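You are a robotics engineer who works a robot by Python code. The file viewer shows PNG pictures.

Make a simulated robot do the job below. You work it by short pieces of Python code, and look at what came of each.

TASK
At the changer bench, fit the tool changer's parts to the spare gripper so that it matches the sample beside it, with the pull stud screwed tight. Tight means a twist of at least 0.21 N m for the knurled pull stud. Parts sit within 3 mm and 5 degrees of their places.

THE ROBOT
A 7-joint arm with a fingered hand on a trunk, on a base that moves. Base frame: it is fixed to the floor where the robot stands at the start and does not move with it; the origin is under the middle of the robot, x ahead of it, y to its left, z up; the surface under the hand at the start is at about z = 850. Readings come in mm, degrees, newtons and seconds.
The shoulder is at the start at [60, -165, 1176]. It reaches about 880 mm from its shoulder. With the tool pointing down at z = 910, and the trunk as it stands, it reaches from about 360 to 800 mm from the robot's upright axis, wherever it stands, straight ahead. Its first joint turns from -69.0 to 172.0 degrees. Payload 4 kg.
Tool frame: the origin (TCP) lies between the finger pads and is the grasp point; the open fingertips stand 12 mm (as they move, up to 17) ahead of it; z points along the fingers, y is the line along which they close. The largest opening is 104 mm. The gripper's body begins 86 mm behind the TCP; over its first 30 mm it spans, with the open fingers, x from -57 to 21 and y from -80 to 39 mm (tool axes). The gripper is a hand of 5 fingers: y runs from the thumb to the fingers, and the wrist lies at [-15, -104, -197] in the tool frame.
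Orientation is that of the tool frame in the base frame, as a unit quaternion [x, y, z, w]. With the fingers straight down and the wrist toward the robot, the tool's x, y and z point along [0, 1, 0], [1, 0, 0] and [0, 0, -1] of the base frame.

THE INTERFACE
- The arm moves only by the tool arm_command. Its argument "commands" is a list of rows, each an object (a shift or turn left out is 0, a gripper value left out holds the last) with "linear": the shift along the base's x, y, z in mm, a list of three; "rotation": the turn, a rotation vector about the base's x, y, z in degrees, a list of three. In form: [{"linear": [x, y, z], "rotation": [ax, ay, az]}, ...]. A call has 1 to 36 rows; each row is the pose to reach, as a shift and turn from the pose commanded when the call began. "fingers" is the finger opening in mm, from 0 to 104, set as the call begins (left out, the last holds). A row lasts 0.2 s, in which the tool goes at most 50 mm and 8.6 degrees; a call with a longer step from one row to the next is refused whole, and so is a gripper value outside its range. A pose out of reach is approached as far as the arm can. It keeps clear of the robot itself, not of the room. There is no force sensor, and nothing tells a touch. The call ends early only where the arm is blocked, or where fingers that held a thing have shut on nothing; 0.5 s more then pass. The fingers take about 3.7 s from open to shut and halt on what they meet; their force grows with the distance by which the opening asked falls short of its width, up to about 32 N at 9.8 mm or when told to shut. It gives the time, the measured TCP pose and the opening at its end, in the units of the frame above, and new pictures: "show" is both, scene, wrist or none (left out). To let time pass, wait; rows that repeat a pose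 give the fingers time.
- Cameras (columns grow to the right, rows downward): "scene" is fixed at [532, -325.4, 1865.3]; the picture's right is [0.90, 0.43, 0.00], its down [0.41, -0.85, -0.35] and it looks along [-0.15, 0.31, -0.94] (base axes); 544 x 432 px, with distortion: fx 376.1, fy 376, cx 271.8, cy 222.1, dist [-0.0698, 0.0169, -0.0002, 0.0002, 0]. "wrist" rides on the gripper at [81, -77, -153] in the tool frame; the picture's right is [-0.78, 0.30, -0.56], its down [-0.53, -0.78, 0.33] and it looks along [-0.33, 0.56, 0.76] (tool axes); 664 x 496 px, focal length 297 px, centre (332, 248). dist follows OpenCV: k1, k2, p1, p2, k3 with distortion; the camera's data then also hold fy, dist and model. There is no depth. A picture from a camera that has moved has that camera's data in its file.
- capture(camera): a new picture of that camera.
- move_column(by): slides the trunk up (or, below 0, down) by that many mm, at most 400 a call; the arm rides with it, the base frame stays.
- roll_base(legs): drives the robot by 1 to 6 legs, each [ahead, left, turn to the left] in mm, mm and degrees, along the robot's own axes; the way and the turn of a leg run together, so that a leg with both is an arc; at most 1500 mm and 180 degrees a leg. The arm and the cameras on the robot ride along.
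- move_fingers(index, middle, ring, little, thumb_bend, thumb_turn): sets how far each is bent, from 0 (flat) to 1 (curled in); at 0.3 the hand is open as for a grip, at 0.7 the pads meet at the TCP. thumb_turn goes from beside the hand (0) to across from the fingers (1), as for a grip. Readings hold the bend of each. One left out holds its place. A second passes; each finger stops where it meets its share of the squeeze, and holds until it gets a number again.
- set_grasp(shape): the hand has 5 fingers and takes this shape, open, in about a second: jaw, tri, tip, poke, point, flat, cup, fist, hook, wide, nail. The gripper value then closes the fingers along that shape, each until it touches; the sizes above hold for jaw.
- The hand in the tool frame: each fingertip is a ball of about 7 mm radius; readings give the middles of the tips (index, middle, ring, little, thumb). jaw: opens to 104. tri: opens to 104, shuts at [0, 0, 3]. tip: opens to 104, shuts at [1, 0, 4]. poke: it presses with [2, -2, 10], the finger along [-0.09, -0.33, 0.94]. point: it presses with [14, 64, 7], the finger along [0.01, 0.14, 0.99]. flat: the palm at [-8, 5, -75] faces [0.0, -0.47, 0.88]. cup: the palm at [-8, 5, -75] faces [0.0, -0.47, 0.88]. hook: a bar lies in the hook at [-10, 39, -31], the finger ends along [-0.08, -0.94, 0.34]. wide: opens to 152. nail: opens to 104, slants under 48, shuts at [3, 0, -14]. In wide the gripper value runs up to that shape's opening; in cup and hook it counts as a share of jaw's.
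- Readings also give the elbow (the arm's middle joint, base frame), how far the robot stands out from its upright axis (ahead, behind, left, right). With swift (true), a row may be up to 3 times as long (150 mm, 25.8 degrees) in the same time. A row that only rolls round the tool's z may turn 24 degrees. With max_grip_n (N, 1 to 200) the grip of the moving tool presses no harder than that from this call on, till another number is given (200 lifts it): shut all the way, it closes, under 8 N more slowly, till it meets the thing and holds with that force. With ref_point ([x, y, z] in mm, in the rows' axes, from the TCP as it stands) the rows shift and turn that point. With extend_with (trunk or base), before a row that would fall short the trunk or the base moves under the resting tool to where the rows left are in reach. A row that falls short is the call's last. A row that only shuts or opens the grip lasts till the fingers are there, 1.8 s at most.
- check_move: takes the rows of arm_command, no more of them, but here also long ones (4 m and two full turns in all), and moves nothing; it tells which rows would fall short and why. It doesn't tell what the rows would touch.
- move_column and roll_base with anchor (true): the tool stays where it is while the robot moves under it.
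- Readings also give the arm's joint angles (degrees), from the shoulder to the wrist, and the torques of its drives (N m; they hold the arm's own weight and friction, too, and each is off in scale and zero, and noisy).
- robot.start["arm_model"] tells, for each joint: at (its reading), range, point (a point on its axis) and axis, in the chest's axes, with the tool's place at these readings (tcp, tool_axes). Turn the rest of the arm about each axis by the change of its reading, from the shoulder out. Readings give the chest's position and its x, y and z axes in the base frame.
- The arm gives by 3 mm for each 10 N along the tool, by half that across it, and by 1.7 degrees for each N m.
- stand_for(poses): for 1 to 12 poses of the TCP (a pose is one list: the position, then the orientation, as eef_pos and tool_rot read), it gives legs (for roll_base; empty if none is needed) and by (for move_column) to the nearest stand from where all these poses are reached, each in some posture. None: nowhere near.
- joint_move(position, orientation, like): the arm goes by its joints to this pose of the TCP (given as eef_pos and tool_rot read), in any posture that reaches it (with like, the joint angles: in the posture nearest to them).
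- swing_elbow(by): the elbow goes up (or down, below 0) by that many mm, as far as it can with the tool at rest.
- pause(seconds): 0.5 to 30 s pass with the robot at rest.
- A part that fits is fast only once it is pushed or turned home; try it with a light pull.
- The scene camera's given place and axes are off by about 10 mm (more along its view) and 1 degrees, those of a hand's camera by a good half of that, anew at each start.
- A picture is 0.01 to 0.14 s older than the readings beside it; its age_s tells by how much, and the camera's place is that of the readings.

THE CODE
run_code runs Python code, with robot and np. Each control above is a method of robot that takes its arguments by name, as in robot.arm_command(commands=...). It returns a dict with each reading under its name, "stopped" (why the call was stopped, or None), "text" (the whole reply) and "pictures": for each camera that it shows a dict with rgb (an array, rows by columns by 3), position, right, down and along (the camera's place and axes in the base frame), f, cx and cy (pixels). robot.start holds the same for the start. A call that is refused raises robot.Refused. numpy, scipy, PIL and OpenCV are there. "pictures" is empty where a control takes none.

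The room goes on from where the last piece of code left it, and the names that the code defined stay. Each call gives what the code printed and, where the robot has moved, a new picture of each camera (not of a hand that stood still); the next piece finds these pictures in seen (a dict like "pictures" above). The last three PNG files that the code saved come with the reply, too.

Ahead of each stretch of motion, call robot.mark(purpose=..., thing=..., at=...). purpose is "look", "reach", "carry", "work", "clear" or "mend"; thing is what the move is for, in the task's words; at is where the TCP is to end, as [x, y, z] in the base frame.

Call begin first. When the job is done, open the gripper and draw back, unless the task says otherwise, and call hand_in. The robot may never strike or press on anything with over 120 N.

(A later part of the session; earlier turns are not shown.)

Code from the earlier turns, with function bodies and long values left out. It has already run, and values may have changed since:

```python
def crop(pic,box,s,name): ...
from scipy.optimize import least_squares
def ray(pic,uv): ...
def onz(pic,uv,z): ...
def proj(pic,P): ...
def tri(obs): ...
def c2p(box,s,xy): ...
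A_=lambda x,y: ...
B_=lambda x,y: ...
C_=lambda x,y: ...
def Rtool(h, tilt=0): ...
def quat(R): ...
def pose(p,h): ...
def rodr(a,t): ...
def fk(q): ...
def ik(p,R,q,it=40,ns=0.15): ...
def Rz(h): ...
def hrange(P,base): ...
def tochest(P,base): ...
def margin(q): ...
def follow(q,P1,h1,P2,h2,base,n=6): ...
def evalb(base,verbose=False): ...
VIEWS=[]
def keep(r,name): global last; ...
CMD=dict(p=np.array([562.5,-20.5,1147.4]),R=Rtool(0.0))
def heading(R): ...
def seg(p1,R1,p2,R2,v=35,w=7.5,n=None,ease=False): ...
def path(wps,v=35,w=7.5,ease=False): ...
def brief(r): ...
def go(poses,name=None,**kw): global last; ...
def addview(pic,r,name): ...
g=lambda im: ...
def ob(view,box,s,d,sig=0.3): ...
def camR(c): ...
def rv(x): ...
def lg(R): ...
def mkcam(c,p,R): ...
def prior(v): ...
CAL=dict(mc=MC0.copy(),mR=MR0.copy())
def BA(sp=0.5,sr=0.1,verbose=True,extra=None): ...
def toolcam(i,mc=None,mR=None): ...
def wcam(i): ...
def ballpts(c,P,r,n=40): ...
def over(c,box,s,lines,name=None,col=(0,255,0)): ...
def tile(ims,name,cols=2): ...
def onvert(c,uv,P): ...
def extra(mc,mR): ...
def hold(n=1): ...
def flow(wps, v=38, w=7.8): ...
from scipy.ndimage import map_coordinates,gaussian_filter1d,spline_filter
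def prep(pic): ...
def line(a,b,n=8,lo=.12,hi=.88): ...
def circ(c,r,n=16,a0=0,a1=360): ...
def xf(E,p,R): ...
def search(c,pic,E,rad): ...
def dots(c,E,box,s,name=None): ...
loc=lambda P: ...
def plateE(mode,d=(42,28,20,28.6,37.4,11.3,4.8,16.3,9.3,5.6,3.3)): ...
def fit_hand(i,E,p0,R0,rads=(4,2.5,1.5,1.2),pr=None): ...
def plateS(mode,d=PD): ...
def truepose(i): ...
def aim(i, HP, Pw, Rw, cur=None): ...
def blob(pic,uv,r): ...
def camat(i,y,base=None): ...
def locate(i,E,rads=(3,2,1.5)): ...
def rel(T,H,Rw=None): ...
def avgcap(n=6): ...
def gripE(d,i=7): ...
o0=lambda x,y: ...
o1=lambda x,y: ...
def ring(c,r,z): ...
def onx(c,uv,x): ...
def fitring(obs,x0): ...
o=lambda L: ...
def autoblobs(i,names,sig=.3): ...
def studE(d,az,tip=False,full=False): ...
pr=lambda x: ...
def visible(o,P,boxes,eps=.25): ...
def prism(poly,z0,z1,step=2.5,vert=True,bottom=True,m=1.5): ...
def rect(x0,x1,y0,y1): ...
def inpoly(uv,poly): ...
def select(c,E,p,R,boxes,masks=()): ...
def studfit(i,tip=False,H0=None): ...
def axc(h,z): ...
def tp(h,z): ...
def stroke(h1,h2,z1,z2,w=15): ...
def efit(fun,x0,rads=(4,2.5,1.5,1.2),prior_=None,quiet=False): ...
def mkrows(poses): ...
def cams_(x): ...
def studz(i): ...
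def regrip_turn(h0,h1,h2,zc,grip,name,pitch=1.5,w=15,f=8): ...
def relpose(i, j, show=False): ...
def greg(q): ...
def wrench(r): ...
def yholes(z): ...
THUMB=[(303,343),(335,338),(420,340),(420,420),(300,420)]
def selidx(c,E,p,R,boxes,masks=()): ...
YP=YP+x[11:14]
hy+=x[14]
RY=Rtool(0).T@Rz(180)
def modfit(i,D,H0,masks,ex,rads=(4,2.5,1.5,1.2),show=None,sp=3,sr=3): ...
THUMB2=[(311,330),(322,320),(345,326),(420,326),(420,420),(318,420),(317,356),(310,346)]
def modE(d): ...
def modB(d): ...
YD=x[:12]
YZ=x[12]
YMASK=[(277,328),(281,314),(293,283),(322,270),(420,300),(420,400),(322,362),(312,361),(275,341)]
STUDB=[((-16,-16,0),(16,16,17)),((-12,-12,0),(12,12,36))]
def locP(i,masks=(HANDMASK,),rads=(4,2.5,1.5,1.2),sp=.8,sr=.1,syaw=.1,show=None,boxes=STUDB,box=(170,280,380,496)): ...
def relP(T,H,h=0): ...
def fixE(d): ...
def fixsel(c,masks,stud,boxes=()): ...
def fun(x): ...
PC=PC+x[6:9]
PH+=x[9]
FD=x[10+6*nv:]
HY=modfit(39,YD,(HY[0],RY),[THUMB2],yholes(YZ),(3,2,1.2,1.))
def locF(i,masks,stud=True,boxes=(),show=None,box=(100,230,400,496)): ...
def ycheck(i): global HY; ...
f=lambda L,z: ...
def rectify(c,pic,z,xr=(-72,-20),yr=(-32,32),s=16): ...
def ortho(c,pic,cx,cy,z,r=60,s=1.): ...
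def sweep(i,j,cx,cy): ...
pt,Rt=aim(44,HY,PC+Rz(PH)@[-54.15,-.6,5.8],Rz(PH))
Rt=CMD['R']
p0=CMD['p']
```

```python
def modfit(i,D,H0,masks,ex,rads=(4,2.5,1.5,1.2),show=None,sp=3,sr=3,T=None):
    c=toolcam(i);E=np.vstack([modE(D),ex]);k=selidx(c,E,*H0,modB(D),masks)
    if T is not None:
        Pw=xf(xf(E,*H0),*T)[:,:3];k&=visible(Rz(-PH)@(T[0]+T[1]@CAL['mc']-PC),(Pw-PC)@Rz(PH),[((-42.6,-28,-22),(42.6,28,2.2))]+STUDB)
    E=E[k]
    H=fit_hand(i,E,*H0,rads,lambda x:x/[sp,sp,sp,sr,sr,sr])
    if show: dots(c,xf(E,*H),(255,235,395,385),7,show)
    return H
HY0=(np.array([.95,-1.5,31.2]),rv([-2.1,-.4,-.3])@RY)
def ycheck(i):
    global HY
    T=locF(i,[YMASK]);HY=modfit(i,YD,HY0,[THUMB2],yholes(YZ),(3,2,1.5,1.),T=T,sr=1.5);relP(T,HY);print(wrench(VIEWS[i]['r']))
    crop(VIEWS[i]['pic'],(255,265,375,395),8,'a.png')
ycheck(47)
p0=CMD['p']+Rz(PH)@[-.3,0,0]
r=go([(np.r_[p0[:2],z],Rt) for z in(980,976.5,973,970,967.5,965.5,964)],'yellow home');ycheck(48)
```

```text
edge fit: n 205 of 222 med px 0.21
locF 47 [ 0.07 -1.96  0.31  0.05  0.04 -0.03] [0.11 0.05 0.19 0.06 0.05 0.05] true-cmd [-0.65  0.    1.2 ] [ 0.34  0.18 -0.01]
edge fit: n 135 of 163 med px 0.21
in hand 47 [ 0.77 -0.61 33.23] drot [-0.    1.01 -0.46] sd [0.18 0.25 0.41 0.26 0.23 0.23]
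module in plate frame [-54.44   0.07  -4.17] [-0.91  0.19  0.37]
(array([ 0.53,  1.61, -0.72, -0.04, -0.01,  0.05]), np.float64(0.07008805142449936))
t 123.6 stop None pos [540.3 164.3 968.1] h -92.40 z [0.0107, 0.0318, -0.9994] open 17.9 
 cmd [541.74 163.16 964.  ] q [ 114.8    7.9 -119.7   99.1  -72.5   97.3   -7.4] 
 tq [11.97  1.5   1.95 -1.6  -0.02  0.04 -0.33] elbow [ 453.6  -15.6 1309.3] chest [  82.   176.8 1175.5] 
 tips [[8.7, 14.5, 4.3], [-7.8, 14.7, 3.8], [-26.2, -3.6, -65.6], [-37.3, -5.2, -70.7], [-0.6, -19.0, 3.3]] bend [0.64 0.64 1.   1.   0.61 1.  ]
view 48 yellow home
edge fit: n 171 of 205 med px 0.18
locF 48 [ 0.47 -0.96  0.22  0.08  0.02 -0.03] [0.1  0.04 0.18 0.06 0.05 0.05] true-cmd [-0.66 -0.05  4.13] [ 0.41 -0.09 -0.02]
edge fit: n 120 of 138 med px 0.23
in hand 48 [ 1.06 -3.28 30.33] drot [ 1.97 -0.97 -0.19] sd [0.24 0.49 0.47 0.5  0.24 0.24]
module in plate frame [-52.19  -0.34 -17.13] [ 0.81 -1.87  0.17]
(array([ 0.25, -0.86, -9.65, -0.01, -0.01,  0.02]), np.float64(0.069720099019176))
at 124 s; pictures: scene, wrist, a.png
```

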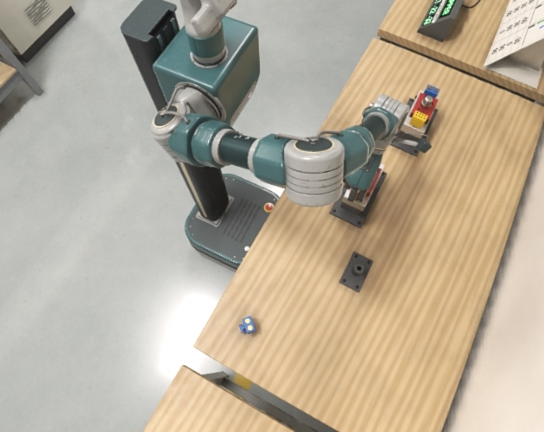

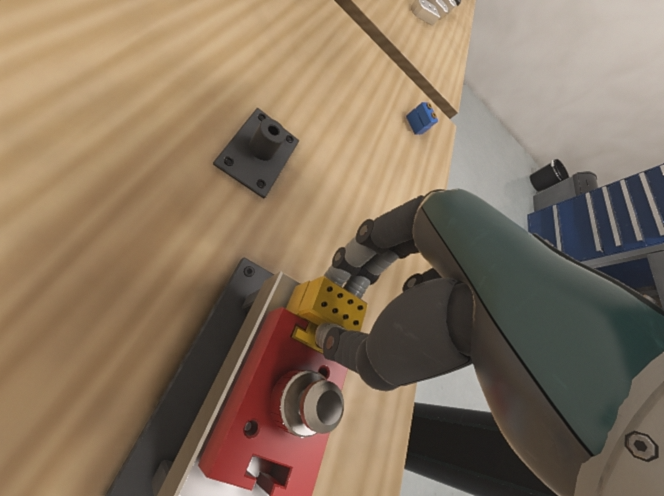

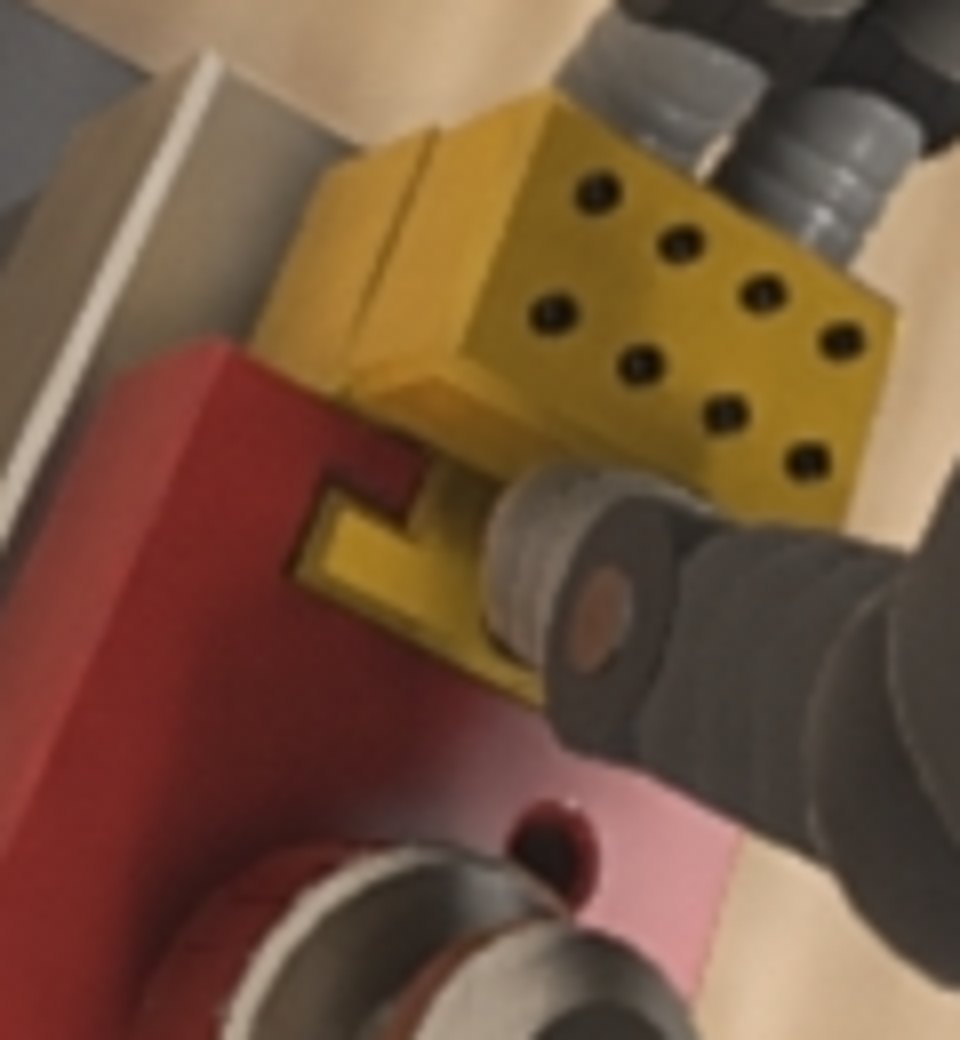

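```python
X=CAL['X'];bc=(X['b1']+X['b2'])/2;d=X['b2']-X['b1'];hb=np.degrees(np.arctan2(d[1],d[0]))-90;print(bc,hb,np.linalg.norm(d))
BD=np.array([12,19,21,12,18,35.4,17.8,24.9,4.3,10.6,19.5,1.5]);BP=np.r_[bc[:2],851]
def bports(z,r=6,s=9): return np.vstack([circ((0,y,z),r,16) for y in(-s,s)])
# view 37 camera from the yellow module's known place
E=np.vstack([modE(YD),yholes(YZ)]);b=prior(VIEWS[37]);YP2=YP+[-.1,0,.15];E=xf(E[selidx(wcam(37),E,YP2,Rz(hy),modB(YD),[THUMB])],YP2,Rz(hy))
x,sd=efit(lambda x:[(camat(37,x,b)[0],VIEWS[37]['pic'],E)],np.zeros(6),(3,2,1.2),lambda x:x/[.5,.5,.5,.1,.1,.1]);print(x);CAL['cams'][37],CAL['T'][37]=camat(37,x,b)
NEAR=()
E=np.vstack([modE(BD),bports(39.5)])
tile([dots(wcam(i),xf(E[selidx(wcam(i),E,BP,Rz(hb),modB(BD))],BP,Rz(hb)),b,s) for i,b,s in[(36,(172,388,277,496),6),(37,(178,390,303,496),5),(0,(212,376,269,430),11),(39,(380,112,425,160),13)]],'a.png')
```

```text
[ 430.01 -259.66  891.08] -133.94648930562425 17.712187061186572
edge fit: n 181 of 205 med px 0.18
[ 1.19 -0.24  0.22  0.05 -0.   -0.1 ]
at 124 s; pictures: a.png
```

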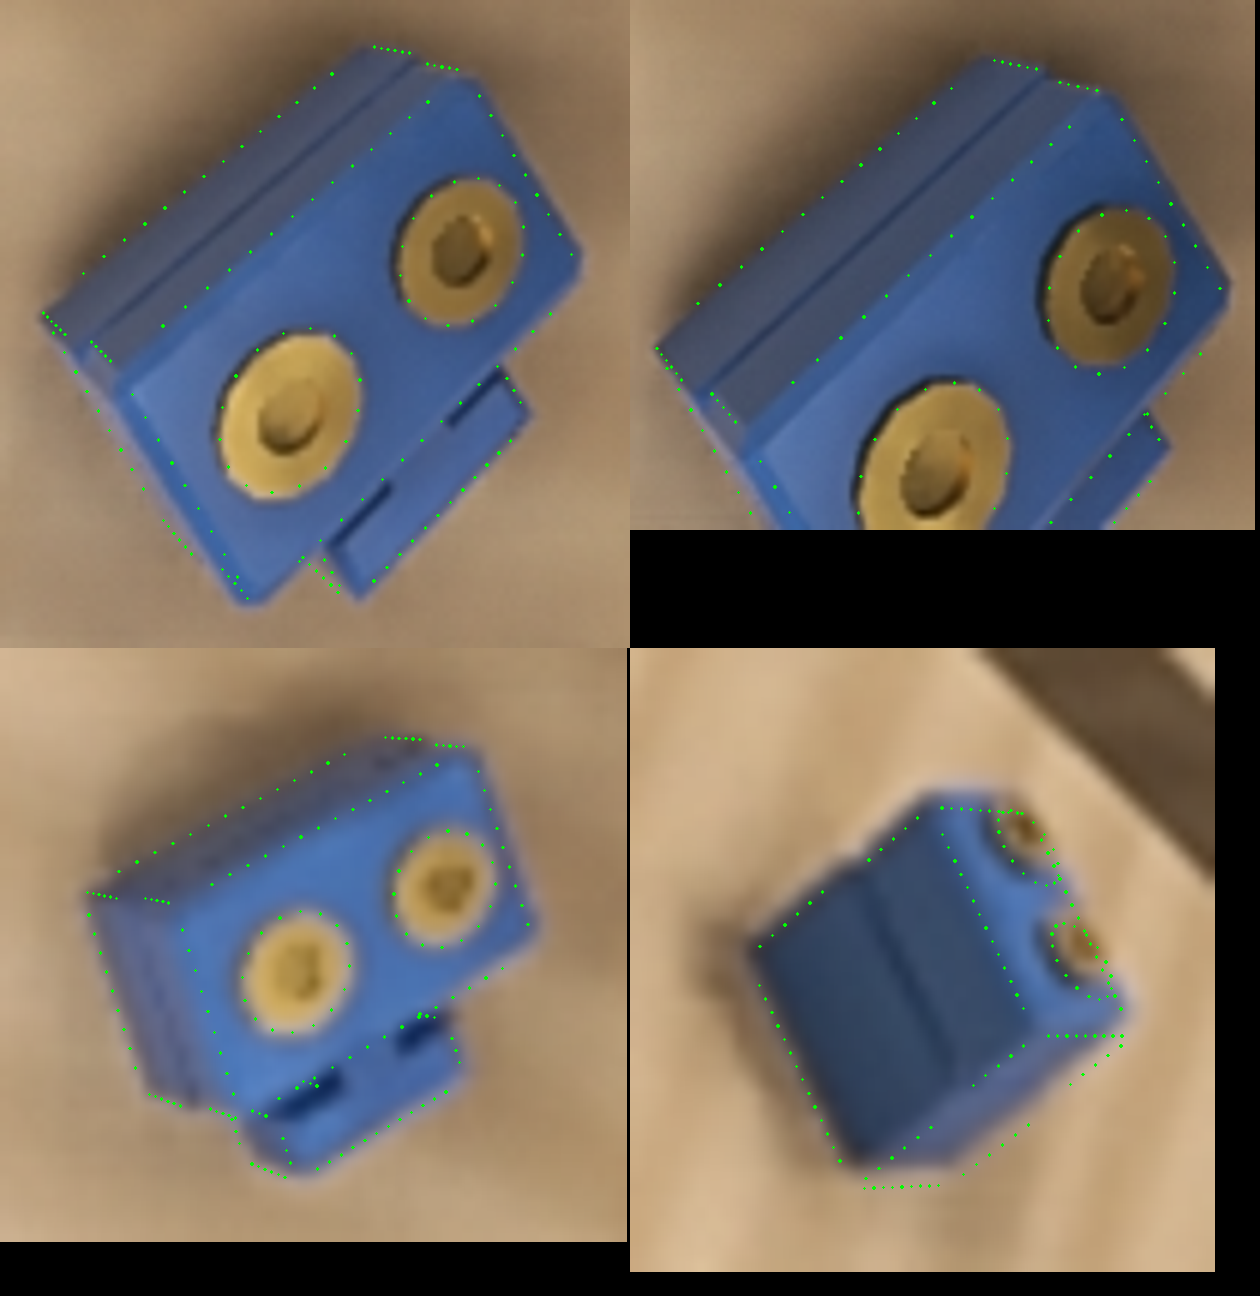

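```python
vs=(0,36,37);Eb=lambda x:np.vstack([modE(x[:12]),bports(*x[12:15])]);x0=np.r_[BD,39.5,6,9,np.zeros(13)]
IX={i:selidx(wcam(i),Eb(x0),BP,Rz(hb),modB(BD)) for i in vs}
x,sd=efit(lambda x:[(wcam(i),VIEWS[i]['pic'],xf(Eb(x)[IX[i]],BP+x[15:18]+x[19+3*k:22+3*k],Rz(hb+x[18]))) for k,i in enumerate(vs)],x0,(2,1.5,1.2),lambda x:(x-x0)/np.r_[.1,.1,.1,.1,.1,.5,.5,.5,.5,.5,.7,.1,1,.5,.3,1,1,.3,1,np.ones(9)*.2]);print(x,sd)
BD=x[:12];BPT=x[12:15];BP=BP+x[15:18];hb+=x[18];print(BP,hb)
robot.mark(purpose='clear',thing='yellow module',at=[541.7,162,1010])
p0=CMD['p'].copy()
r=go([(np.r_[p0[:2],z],Rt) for z in(966,967.5,967.5,967.5)],'yellow released',fingers=30)
robot.mark(purpose='reach',thing='blue module',at=[BP[0],BP[1],884.6])
ps=flow([((541.7,161.5,1005),-92.4),((490,-60,1005),-113),((BP[0]+6,BP[1]+18,962),hb+1),((BP[0]+1.5,BP[1]-1.5,928),hb)])
print(np.array([p for p,R in ps[:5]]));ck=robot.check_move(commands=mkrows(ps))['text'];print(ck)
if ck.startswith('every') and r['opening']>27:
    r=go(ps[:2],'yellow left');r=go(ps[2:],'over blue',fingers=46);CMD['h']=hb
    crop(VIEWS[-1]['pic'],(240,250,380,390),7,'a.png');crop(VIEWS[-2]['pic'],(180,260,360,490),5,'b.png')
```

```text
edge fit: n 382 of 483 med px 0.11
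[12.01 19.08 21.   12.08 17.69 35.25 17.78 24.98  4.13 10.44 19.39  1.5  39.63  5.97  9.02  0.12 -0.01 -0.15  1.49  0.09  0.02 -0.02 -0.25  0.02  0.17  0.16
 -0.04 -0.21] [0.07 0.05 0.1  0.04 0.05 0.22 0.33 0.15 0.45 0.06 0.35 0.1  0.22 0.03 0.04 0.12 0.15 0.27 0.11 0.13 0.13 0.19 0.12 0.13 0.18 0.12 0.13 0.17]
[ 430.13 -259.67  850.85] -132.45967940875184
t 124.9 stop None pos [540.7 164.7 967.9] h -92.40 z [0.0067, 0.0319, -0.9995] open 32.0 
 cmd [541.74 163.16 967.5 ] q [ 114.8    7.8 -119.7   98.9  -72.3   97.5   -7.5] 
 tq [15.49  1.29  3.98 -2.61 -0.17  0.83 -0.3 ] elbow [ 453.6  -15.6 1309.3] chest [  84.8  177.6 1175.9] 
 tips [[8.4, 21.0, 3.8], [-8.3, 22.3, 4.2], [-25.6, -5.1, -64.1], [-37.1, -5.6, -70.3], [0.6, -24.9, 1.8]] bend [0.59 0.58 1.   1.   0.57 1.  ]
view 49 yellow released
[[ 541.74  163.05  978.24]
 [ 541.71  161.92 1003.28]
 [ 534.78  128.22 1005.  ]
 [ 526.91   93.28 1005.  ]
 [ 518.86   58.39 1005.  ]]
every row is in reach
fingertips at the last pose, as now bent (base frame): [[422.0, -281.0, 924.0], [410.0, -271.0, 924.0], [415.0, -240.0, 992.0], [407.0, -231.0, 997.0], [447.0, -242.0, 926.0]]
t 125.8 stop None pos [ 541.5  163.8 1004. ] h -92.40 z [0.0087, 0.0338, -0.9994] open 32.3 
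 cmd [ 541.71  161.92 1003.28] q [ 118.8    8.8 -118.    99.   -69.3  100.    -9.5] 
 tq [14.71  1.24  4.09 -3.32 -0.32  0.84 -0.29] elbow [ 439.   -20.6 1329.4] chest [  84.3  177.6 1176.2] 
 tips [[8.0, 21.9, 3.9], [-8.3, 22.3, 4.2], [-24.3, -7.3, -56.3], [-35.5, -9.1, -64.2], [-0.2, -24.2, 1.9]] bend [0.59 0.58 0.96 0.97 0.56 1.  ]
view 50 yellow left
t 129.4 stop None pos [ 431.2 -259.6  927.9] h -132.20 z [-0.0014, -0.0037, -1.0] open 43.5 
 cmd [ 431.63 -261.17  928.  ] q [ 119.6   79.2 -132.   113.5 -100.4  112.   -16.1] 
 tq [ 8.27 -6.27  4.76 -0.05 -0.25  0.84 -0.23] elbow [ 214.9 -316.4 1203.7] chest [  81.9  174.7 1177.4] 
 tips [[9.0, 30.2, 3.8], [-7.6, 30.4, 4.2], [-25.4, -7.7, -55.5], [-35.8, -7.5, -62.2], [0.9, -29.8, 3.1]] bend [0.53 0.52 0.95 0.96 0.54 1.  ]
view 51 over blue
at 129 s; pictures: scene, wrist, a.png, b.png
```

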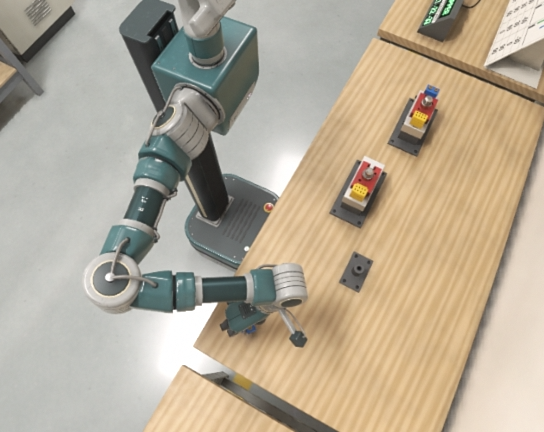

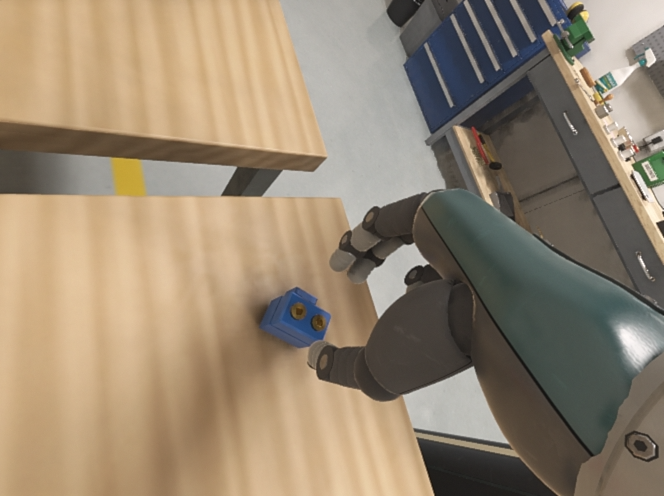

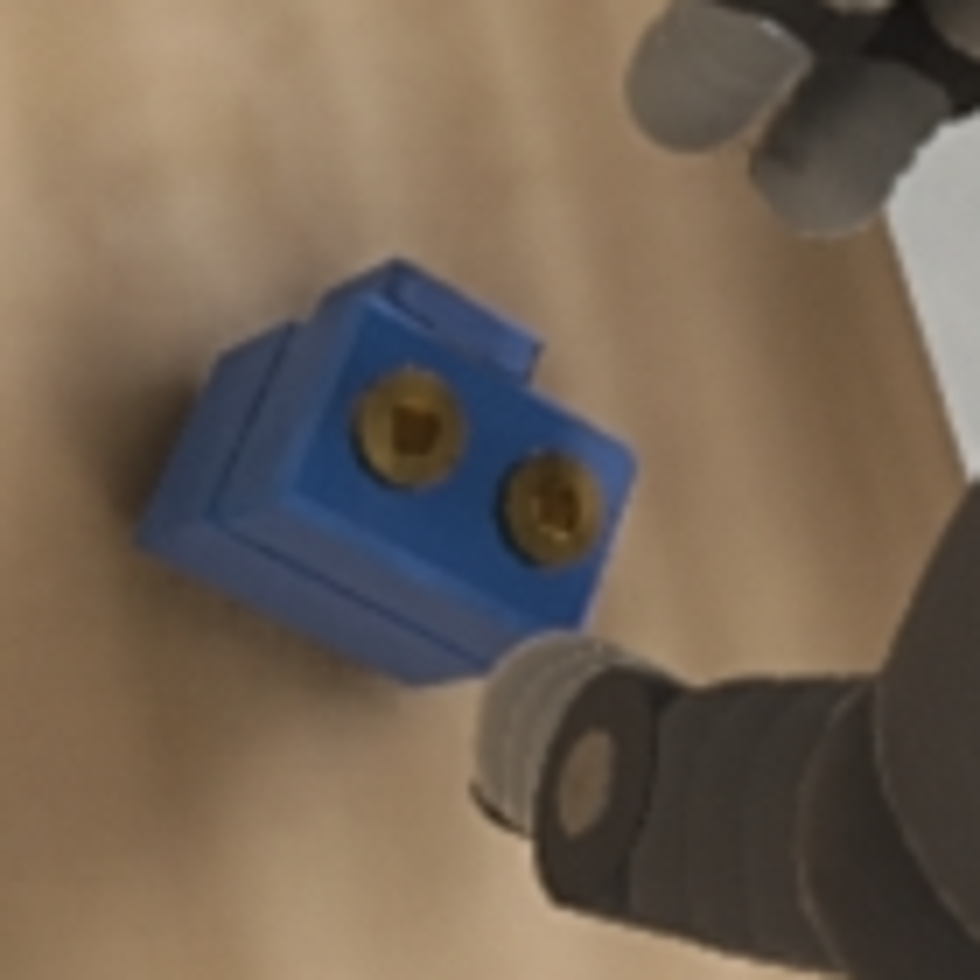

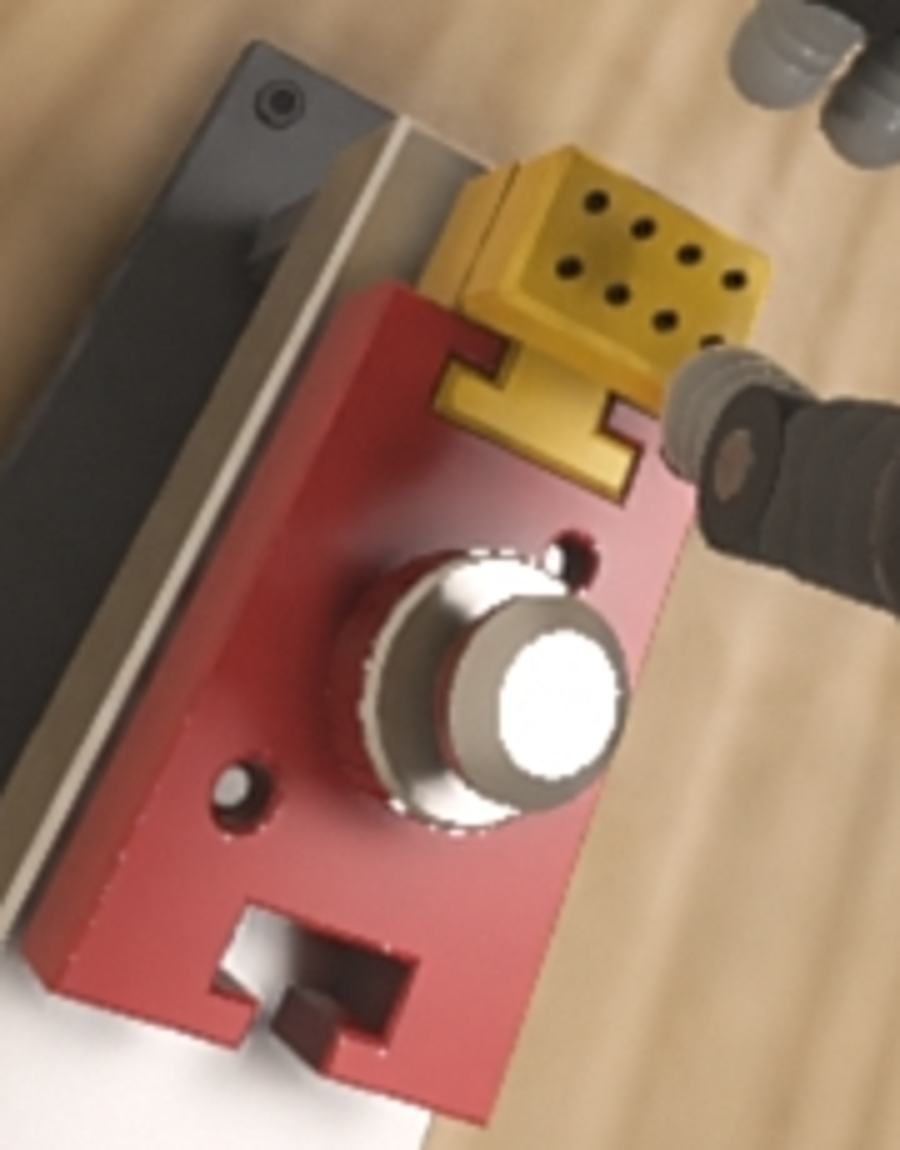

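```python
NEAR=(2,3)
Eb=lambda x:np.vstack([modE(x[:12]),bports(*x[12:15])])
def locB(i,masks):
    E=Eb(np.r_[BD,BPT]);b=prior(VIEWS[i]);E=xf(E[selidx(camat(i,np.zeros(6),b)[0],E,BP,Rz(hb),modB(BD),masks)],BP,Rz(hb))
    x,sd=efit(lambda x:[(camat(i,x,b)[0],VIEWS[i]['pic'],E)],np.zeros(6),(3,2,1.2),lambda x:x/[.6,.6,.4,.1,.1,.3]);CAL['cams'][i],CAL['T'][i]=camat(i,x,b);print(x,'true-cmd',CAL['T'][i][0]-VIEWS[i]['cp'])
    return dots(CAL['cams'][i],E,(255,262,375,362),8)
locB(51,[THUMB]).save('a.png')
p,R=truepose(51)
pt=VIEWS[51]['cp']+(np.r_[BP[:2],884.7]+Rz(hb)@[.8,0,0]-p);hh=hb+(heading(VIEWS[51]['cR'])-heading(R));print(pt,hh)
robot.mark(purpose='reach',thing='blue module',at=pt.tolist())
r=go(path([(pt+[0,0,16],hh,18),(pt,hh,8)]),'at blue');locB(52,[THUMB]).save('b.png')
r=go(hold(1),'blue gripped',fingers=6,max_grip_n=18)
crop(VIEWS[-1]['pic'],(260,230,400,380),7,'c.png')
```

```text
edge fit: n 148 of 174 med px 0.14
[-1.09 -0.36  0.29 -0.    0.06 -0.05] true-cmd [-1.12  0.16  0.78]
[ 430.71 -260.42  883.92] -132.65412528749226
t 130.5 stop None pos [ 429.9 -258.7  883.7] h -132.71 z [-0.0026, -0.0011, -1.0] open 43.5 
 cmd [ 430.71 -260.42  883.92] q [ 109.2   77.9 -128.8  111.7 -102.8  106.2  -13.7] 
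 tq [ 8.72 -3.79  4.87 -0.17 -0.37  0.78 -0.21] elbow [ 225.4 -313.9 1195.5] chest [  82.   174.7 1177.7] 
 tips [[9.0, 30.2, 3.8], [-7.6, 30.4, 4.2], [-25.4, -7.7, -55.5], [-35.8, -7.5, -62.2], [0.9, -29.8, 3.1]] bend [0.53 0.52 0.95 0.96 0.54 1.  ]
view 52 at blue
edge fit: n 141 of 173 med px 0.15
[-0.4  -0.72  0.4  -0.05  0.01 -0.18] true-cmd [-1.5   0.43  0.45]
t 131.8 stop None pos [ 429.8 -258.8  884.6] h -132.71 z [0.0, -0.0, -1.0] open 18.8 
 cmd [ 430.71 -260.42  883.92] q [ 109.3   77.9 -128.8  111.8 -102.8  106.2  -13.8] 
 tq [ 8.58 -3.9   4.65 -0.07 -0.27  0.85 -0.24] elbow [ 225.4 -313.9 1195.5] chest [  81.9  174.7 1177.7] 
 tips [[8.6, 17.9, 4.6], [-9.0, 16.8, 3.7], [-24.6, -6.9, -60.0], [-36.2, -8.0, -64.6], [-0.2, -15.5, 2.7]] bend [0.62 0.62 0.98 0.99 0.64 1.  ]
view 53 blue gripped
at 132 s; pictures: scene, wrist, a.png, b.png, c.png
```

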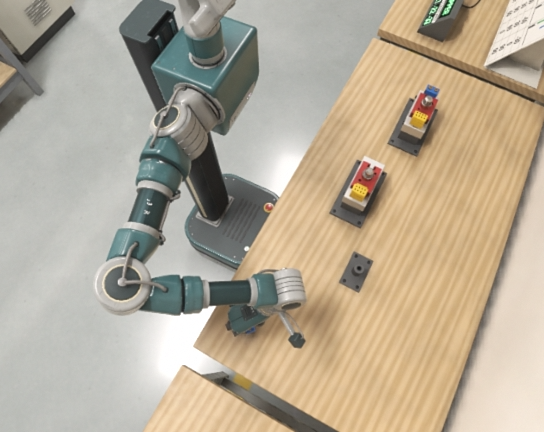

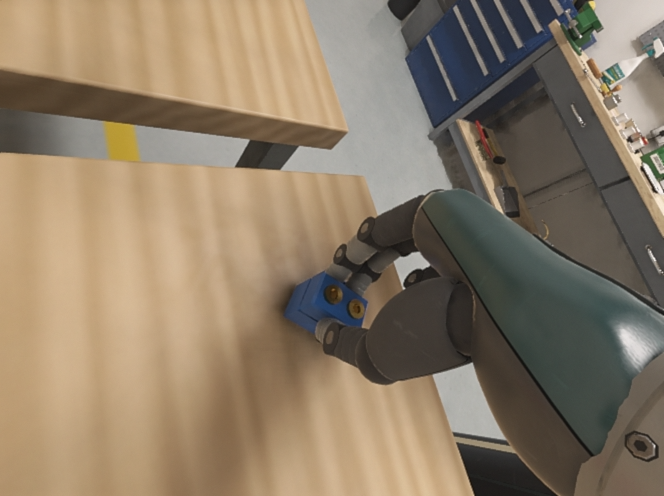

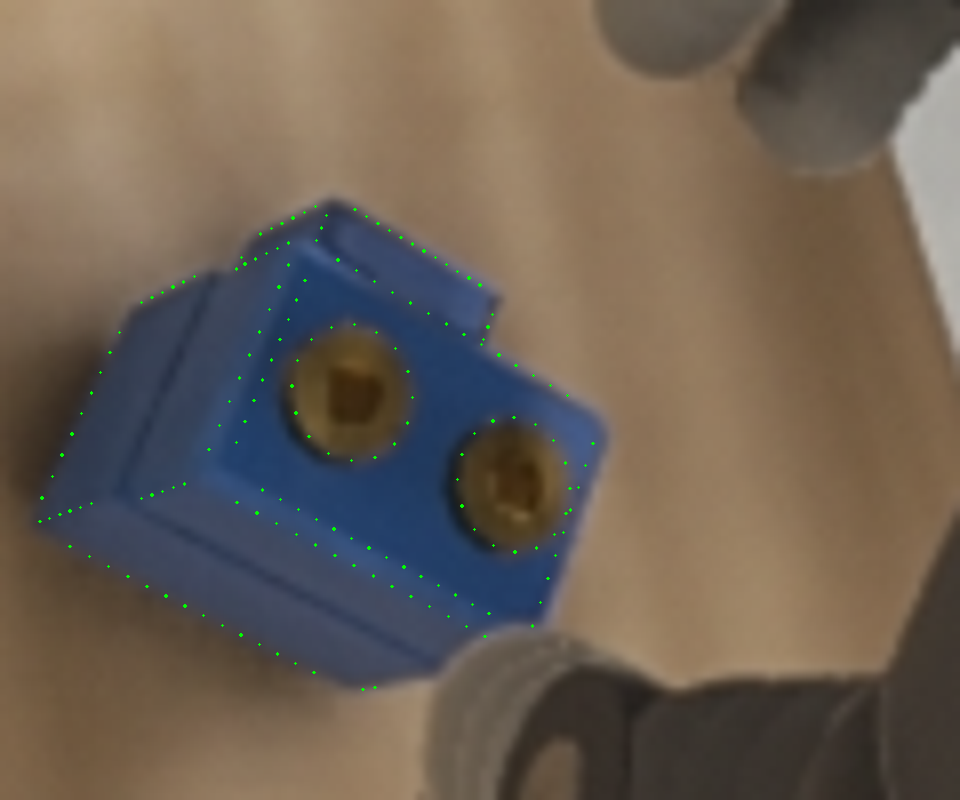

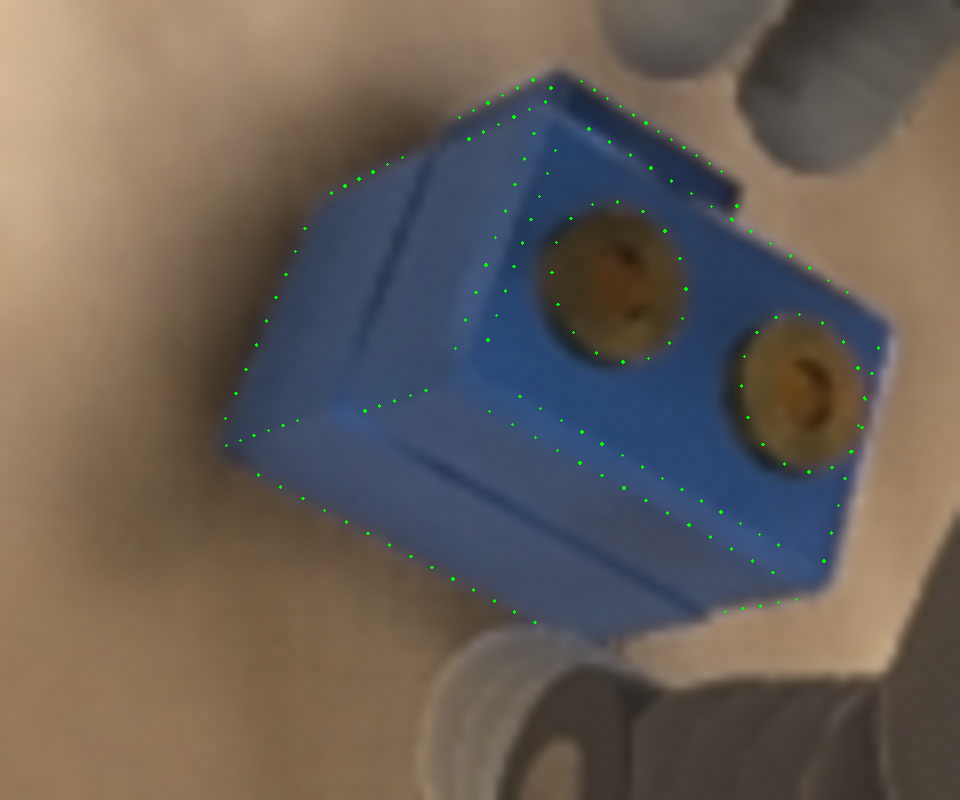

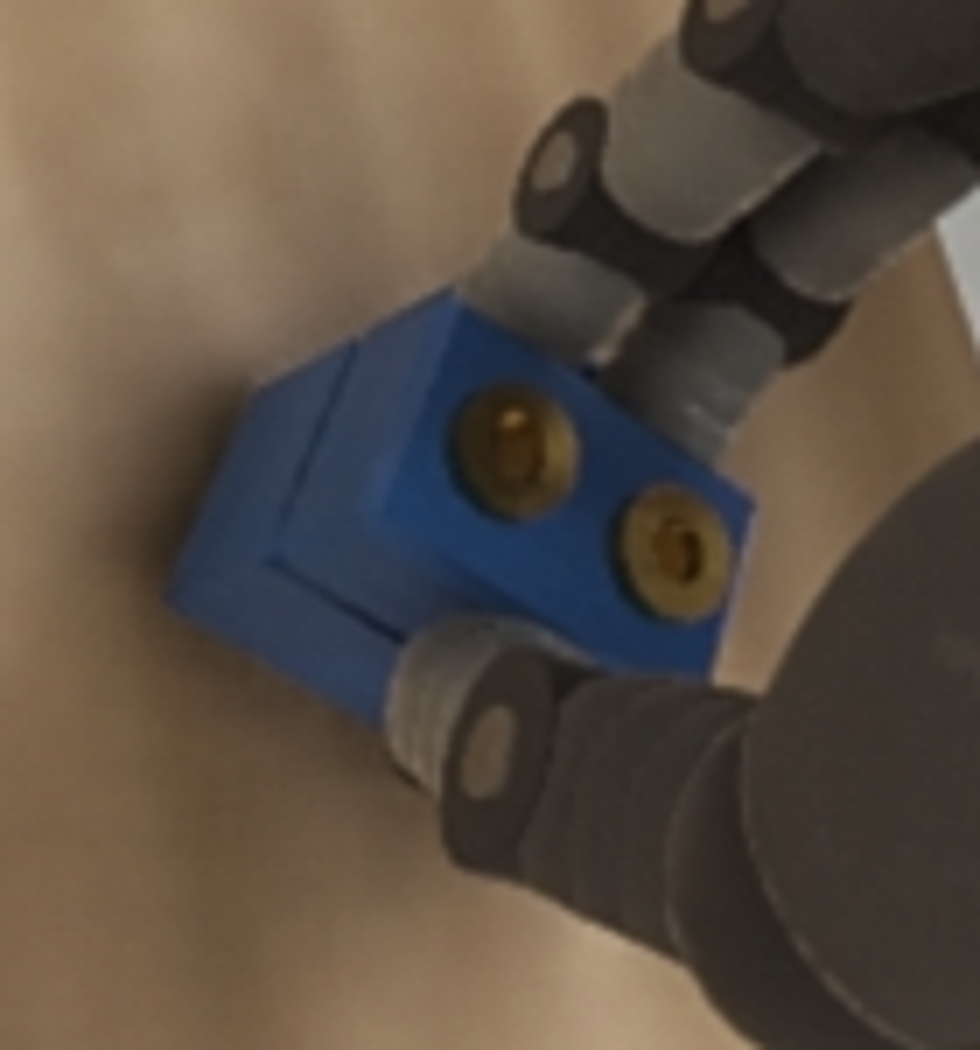

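```python
THUMB3=[(312,325),(321,315),(345,321),(420,321),(420,420),(318,420),(318,352),(311,340)]
RB=Rtool(0).T
def bfit(i,H0,z=None,T=None,show=None,pic=None,sz=.15):
    c=toolcam(i);pic=VIEWS[i]['pic'] if pic is None else pic;E=Eb(np.r_[BD,BPT]);k=selidx(c,E,*H0,modB(BD),[THUMB3])&(E[:,0]<13)
    if T is not None:
        Pw=xf(xf(E,*H0),*T)[:,:3];k&=visible(Rz(-PH)@(T[0]+T[1]@CAL['mc']-PC),(Pw-PC)@Rz(PH),[((-42.6,-28,-22),(42.6,28,2.2))]+STUDB)
    E=E[k]
    x,sd=efit(lambda x:[(c,pic,xf(E,H0[0]+x[:3],rv(x[3:])@H0[1]))],np.zeros(6),(3,2,1.3,1.),lambda x:np.r_[x/[2,2,2,2,2,2],0 if z is None else (H0[0][2]+x[2]-z)/sz])
    H=(H0[0]+x[:3],rv(x[3:])@H0[1]);print('blue in hand',i,H[0],lg(H[1]@RB.T),sd)
    if show: dots(c,xf(E,*H),(265,255,385,355),8,show)
    return H
T=truepose(52);H52=(T[1].T@(BP-T[0]),T[1].T@Rz(hb));print(H52[0],lg(H52[1]@RB.T));bfit(52,H52)
HB=bfit(53,(np.array([0,0,33.4]),RB));HB=bfit(53,HB,33.3)
BT=PC+Rz(PH)@[54.5,0,-20];print(BT)
robot.mark(purpose='carry',thing='blue module',at=(BT+[0,0,34]).tolist())
ps=flow([(CMD['p']+[0,0,40],hh),((490,60,1030),-108),((538,256,1040),-94),(BT+[.5,1.5,67],-92)])
print(np.array([p for p,R in ps[-6:]]));ck=robot.check_move(commands=mkrows(ps+[(BT+[0,0,30],Rtool(-92))]))['text'];print(ck)
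if ck.startswith('every'):
    r=go(ps,'blue over slot');CMD['h']=-92
    HB=bfit(54,HB,33.3,show='a.png');crop(VIEWS[54]['pic'],(200,180,420,380),5,'b.png')
```

```text
[ 0.47 -0.98 33.52] [ 0.21  0.04 -0.38]
edge fit: n 101 of 117 med px 0.21
blue in hand 52 [ 1.37 -2.13 29.95] [-1.81 -2.27 -0.01] [0.19 0.18 0.39 0.22 0.2  0.33]
edge fit: n 81 of 119 med px 0.12
blue in hand 53 [ 0.33 -0.4  32.26] [ 1.46 -0.53  1.63] [0.2  0.24 0.51 0.22 0.31 0.4 ]
edge fit: n 94 of 124 med px 0.20
blue in hand 53 [ 0.14  0.02 33.29] [1.59 0.65 1.  ] [0.12 0.13 0.14 0.21 0.25 0.37]
[546.12 274.01 935.08]
[[ 510.42  153.3  1036.27]
 [ 519.15  190.1  1038.09]
 [ 528.73  226.7  1039.47]
 [ 540.15  261.54 1036.51]
 [ 544.8   271.98 1012.73]
 [ 546.62  275.51 1002.08]]
every row is in reach
fingertips at the last pose, as now bent (base frame): [[552.0, 257.0, 961.0], [535.0, 258.0, 961.0], [520.0, 283.0, 1025.0], [509.0, 284.0, 1030.0], [546.0, 291.0, 963.0]]
t 136.7 stop None pos [ 545.7  275.5 1002.6] h -92.06 z [0.002, -0.0, -1.0] open 18.2 
 cmd [ 546.62  275.51 1002.08] q [ 105.3   -6.7 -103.9   78.4  -76.2  115.    -7. ] 
 tq [16.07  3.11  4.65 -2.06 -0.15  0.81 -0.22] elbow [ 464.3   74.2 1258.6] chest [  84.3  178.2 1176.8] 
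 tips [[8.6, 16.3, 4.3], [-9.0, 16.8, 3.7], [-25.8, -4.3, -64.9], [-36.6, -5.7, -70.1], [-0.6, -16.4, 2.8]] bend [0.62 0.62 1.   1.   0.64 1.  ]
view 54 blue over slot
edge fit: n 89 of 123 med px 0.16
blue in hand 54 [-0.29  0.07 33.33] [ 0.87  0.01 -1.01] [0.13 0.12 0.14 0.19 0.23 0.31]
at 137 s; pictures: scene, wrist, a.png, b.png
```

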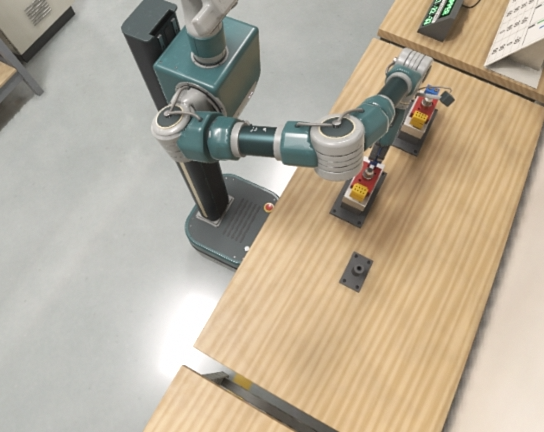

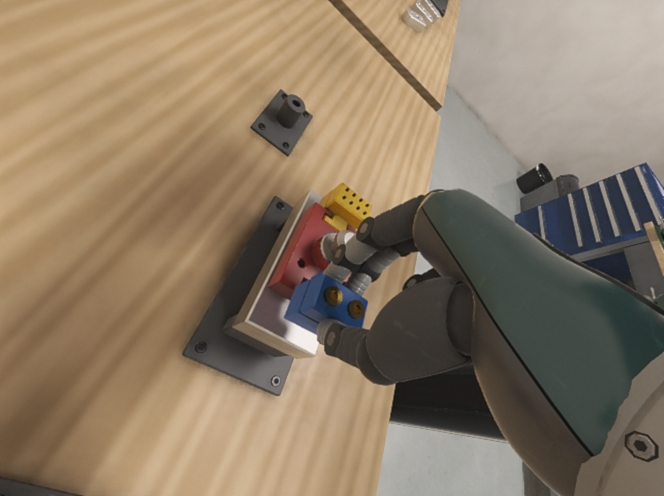

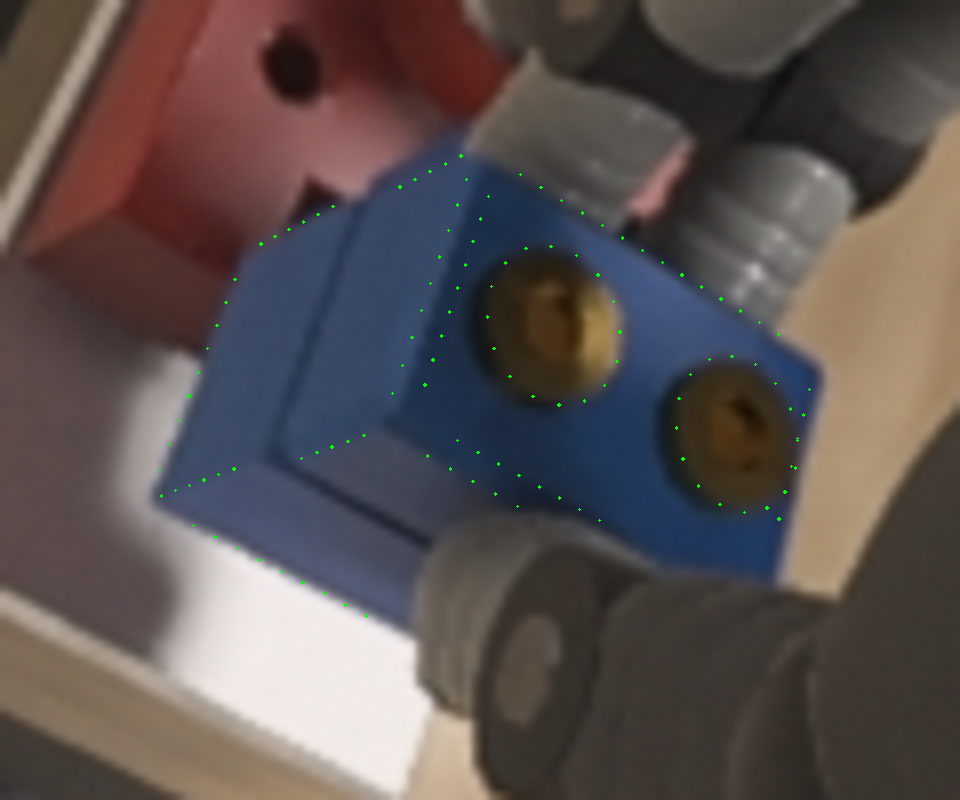

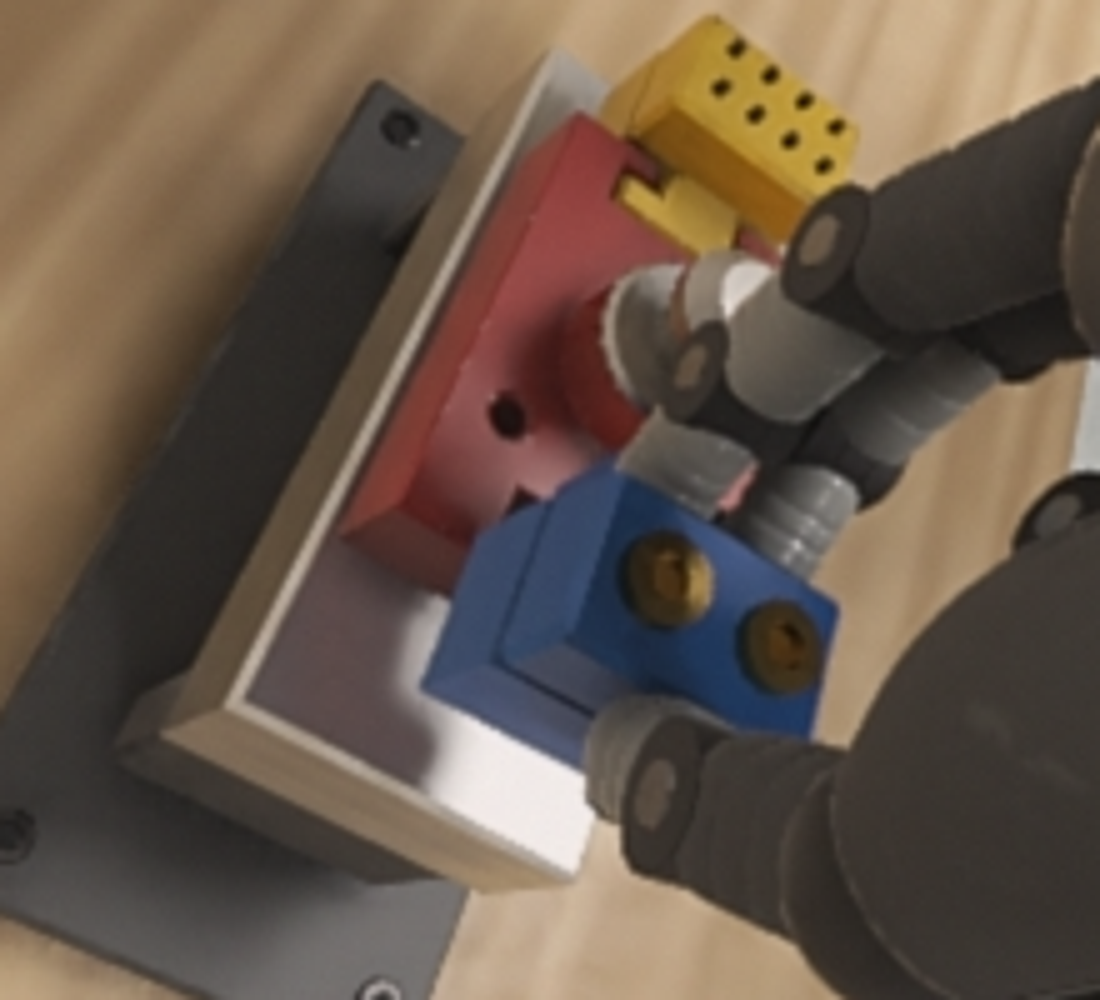

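```python
def bright(pic,gam=.6):
    p={k:v for k,v in pic.items() if not k.startswith('_')};p['rgb']=(255*(pic['rgb']/255.)**gam).round().astype(np.uint8);return p
def ridge(c,pic,E,rad=1.5):
    uv=proj(c,E[:,:3]);t=proj(c,E[:,:3]+.1*E[:,3:])-uv;t/=np.linalg.norm(t,axis=1)[:,None];n=np.stack([-t[:,1],t[:,0]],1);s=np.arange(-rad-2,rad+2.01,.1);pr=0
    for ch in prep(pic):
        for k in(-.7,0,.7):
            Q=uv[:,None]+n[:,None]*s[None,:,None]+k*t[:,None];pr=pr+map_coordinates(ch,[Q[...,1],Q[...,0]],order=3,prefilter=False)
    G=gaussian_filter1d(pr,5,axis=1,order=2)[:,20:-20];j=G.argmax(1);return uv+n*s[20:-20][j][:,None],n,((j>0)&(j<G.shape[1]-1))*1.
BL=dict(backbot=line((-12,19,0),(-12,-5,0),22,.08,.95),sidebot=line((-12,19,0),(12,19,0),22,.08,.92),vfront=line((12,19,0),(12,19,17),10),
 topfront=line((12,16,35.4),(12,-17,35.4),28,.05,.95),topfar=line((-7,-17.8,35.4),(11,-17.8,35.4),14,.05,.95),vback=line((-12,19,0),(-12,19,18),10),
 p1=circ((0,9,39.6),6,16,-140,70),p2=circ((0,-9,39.6),6,10,-30,70),gback=line((-12,18,20.4),(-12,4,20.4),14,.1,.95),gside=line((-12,18,20.4),(12,18,20.4),20,.1,.9))
def bfit2(i,pic,H0,z,skip=(),show=None,off=None):
    c=toolcam(i);c['rgb']=pic['rgb'];ks=[k for k in BL if k not in skip];x=np.zeros(6+len(ks))
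    for rad in(2,1.3,1.):
        H=(H0[0]+x[:3],rv(x[3:6])@H0[1]);M=[(ridge if k[0]=='g' else search)(c,pic,xf(BL[k],*H),rad+(k[0]=='g')*.7) for k in ks]
        def f(x):
            H=(H0[0]+x[:3],rv(x[3:6])@H0[1]);r=np.concatenate([(((proj(c,xf(BL[k],*H)[:,:3])-q)*n).sum(1)-x[6+j])*np.minimum(1,2*w)/.2 for j,(k,(q,n,w)) in enumerate(zip(ks,M))])
            return np.r_[np.sign(r)*1.5*np.sqrt(np.log1p((r/1.5)**2)),x[:6]/2,(H[0][2]-z)/.15,x[6:]/np.array([.5 if k[0]=='g' else .22 for k in ks])]
        s=least_squares(f,x);x=s.x
    H=(H0[0]+x[:3],rv(x[3:6])@H0[1]);sd=np.sqrt(np.diag(np.linalg.inv(s.jac.T@s.jac)));print('blue',i,H[0],lg(H[1]@RB.T),'sd',sd[:6],'tab',H[0]+H[1]@[21.3,0,0],'\n   off',x[6:])
    if show: dots(c,xf(np.vstack([BL[k] for k in ks]),*H),(275,262,375,342),11,show)
    return H
bfit2(52,VIEWS[52]['pic'],H52,33.5);bfit2(53,VIEWS[53]['pic'],HB,33.3);bfit2(54,VIEWS[54]['pic'],HB,33.3)
pic=avgcap(8);HB=bfit2(54,pic,HB,33.3,show='a.png')
BMASK=[(280,319),(292,281),(320,268),(330,243),(355,225),(365,210),(420,180),(664,180),(664,496),(385,400),(314,350),(312,337)]
YB=[((-67,-20,-21),(-42,20,19)),((-42,-17,-20),(-28,17,1))]
def brel(T,H): print('blue tab in plate frame',Rz(-PH)@(T[0]+T[1]@(H[0]+H[1]@[21.3,0,0])-PC));relP(T,H,180)
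def locF(i,masks,stud=True,boxes=(),show=None,box=(170,170,400,400)):
    b=prior(VIEWS[i]);k=fixsel(camat(i,np.zeros(6),b)[0],masks,stud,boxes)
    if boxes: k[-20:]=False
    E=xf(fixE(FD),PC,Rz(PH))[k]
    x,sd=efit(lambda x:[(camat(i,x,b)[0],VIEWS[i]['pic'],E)],np.zeros(6),(4,2.5,1.5,1.2),lambda x:x/[.6,.6,.6,.1,.1,.1])
    c,T=camat(i,x,b);print('locF',i,x,sd,'true-cmd',T[0]-VIEWS[i]['cp'],lg(T[1]@VIEWS[i]['cR'].T));CAL['cams'][i]=c;CAL['T'][i]=T
    if show: dots(c,E,box,4,show)
    return T
T=locF(54,[BMASK],boxes=YB,show='b.png');brel(T,HB)
```

```text
blue 52 [ 0.55 -1.25 33.43] [ 0.67  0.3  -0.14] sd [0.14 0.15 0.14 0.23 0.21 0.15] tab [ 0.6  20.05 33.68] 
   off [ 0.2   0.03  0.23 -0.08 -0.65 -0.18  0.53  0.14  0.29  1.2 ]
blue 53 [ 0.11  0.03 33.22] [1.68 0.15 1.45] sd [0.14 0.15 0.14 0.26 0.21 0.15] tab [-0.43 21.31 33.85] 
   off [-0.13  0.13 -0.04 -0.05 -0.69  0.13  0.23 -0.02  0.13  1.44]
blue 54 [-0.23 -0.02 33.26] [ 0.95  0.05 -1.14] sd [0.14 0.15 0.14 0.25 0.21 0.15] tab [ 0.19 21.27 33.61] 
   off [ 0.11  0.02  0.12 -0.1  -0.68  0.04  0.14  0.23  0.21  1.37]
blue 54 [-0.25 -0.04 33.25] [ 0.97 -0.01 -1.14] sd [0.14 0.15 0.14 0.25 0.21 0.15] tab [ 0.18 21.26 33.61] 
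   off [ 0.11  0.05  0.12 -0.1  -0.68  0.08  0.14  0.2   0.24  1.36]
edge fit: n 171 of 175 med px 0.12
locF 54 [ 0.11  0.56 -0.21  0.03  0.04 -0.09] [0.13 0.13 0.24 0.06 0.06 0.05] true-cmd [-0.16  0.45  0.03] [ 0.03 -0.08 -0.12]
blue tab in plate frame [35.23 -0.47 13.41]
module in plate frame [56.52 -0.06 13.78] [-0.06 -1.    1.09]
at 137 s; pictures: a.png, b.png
```

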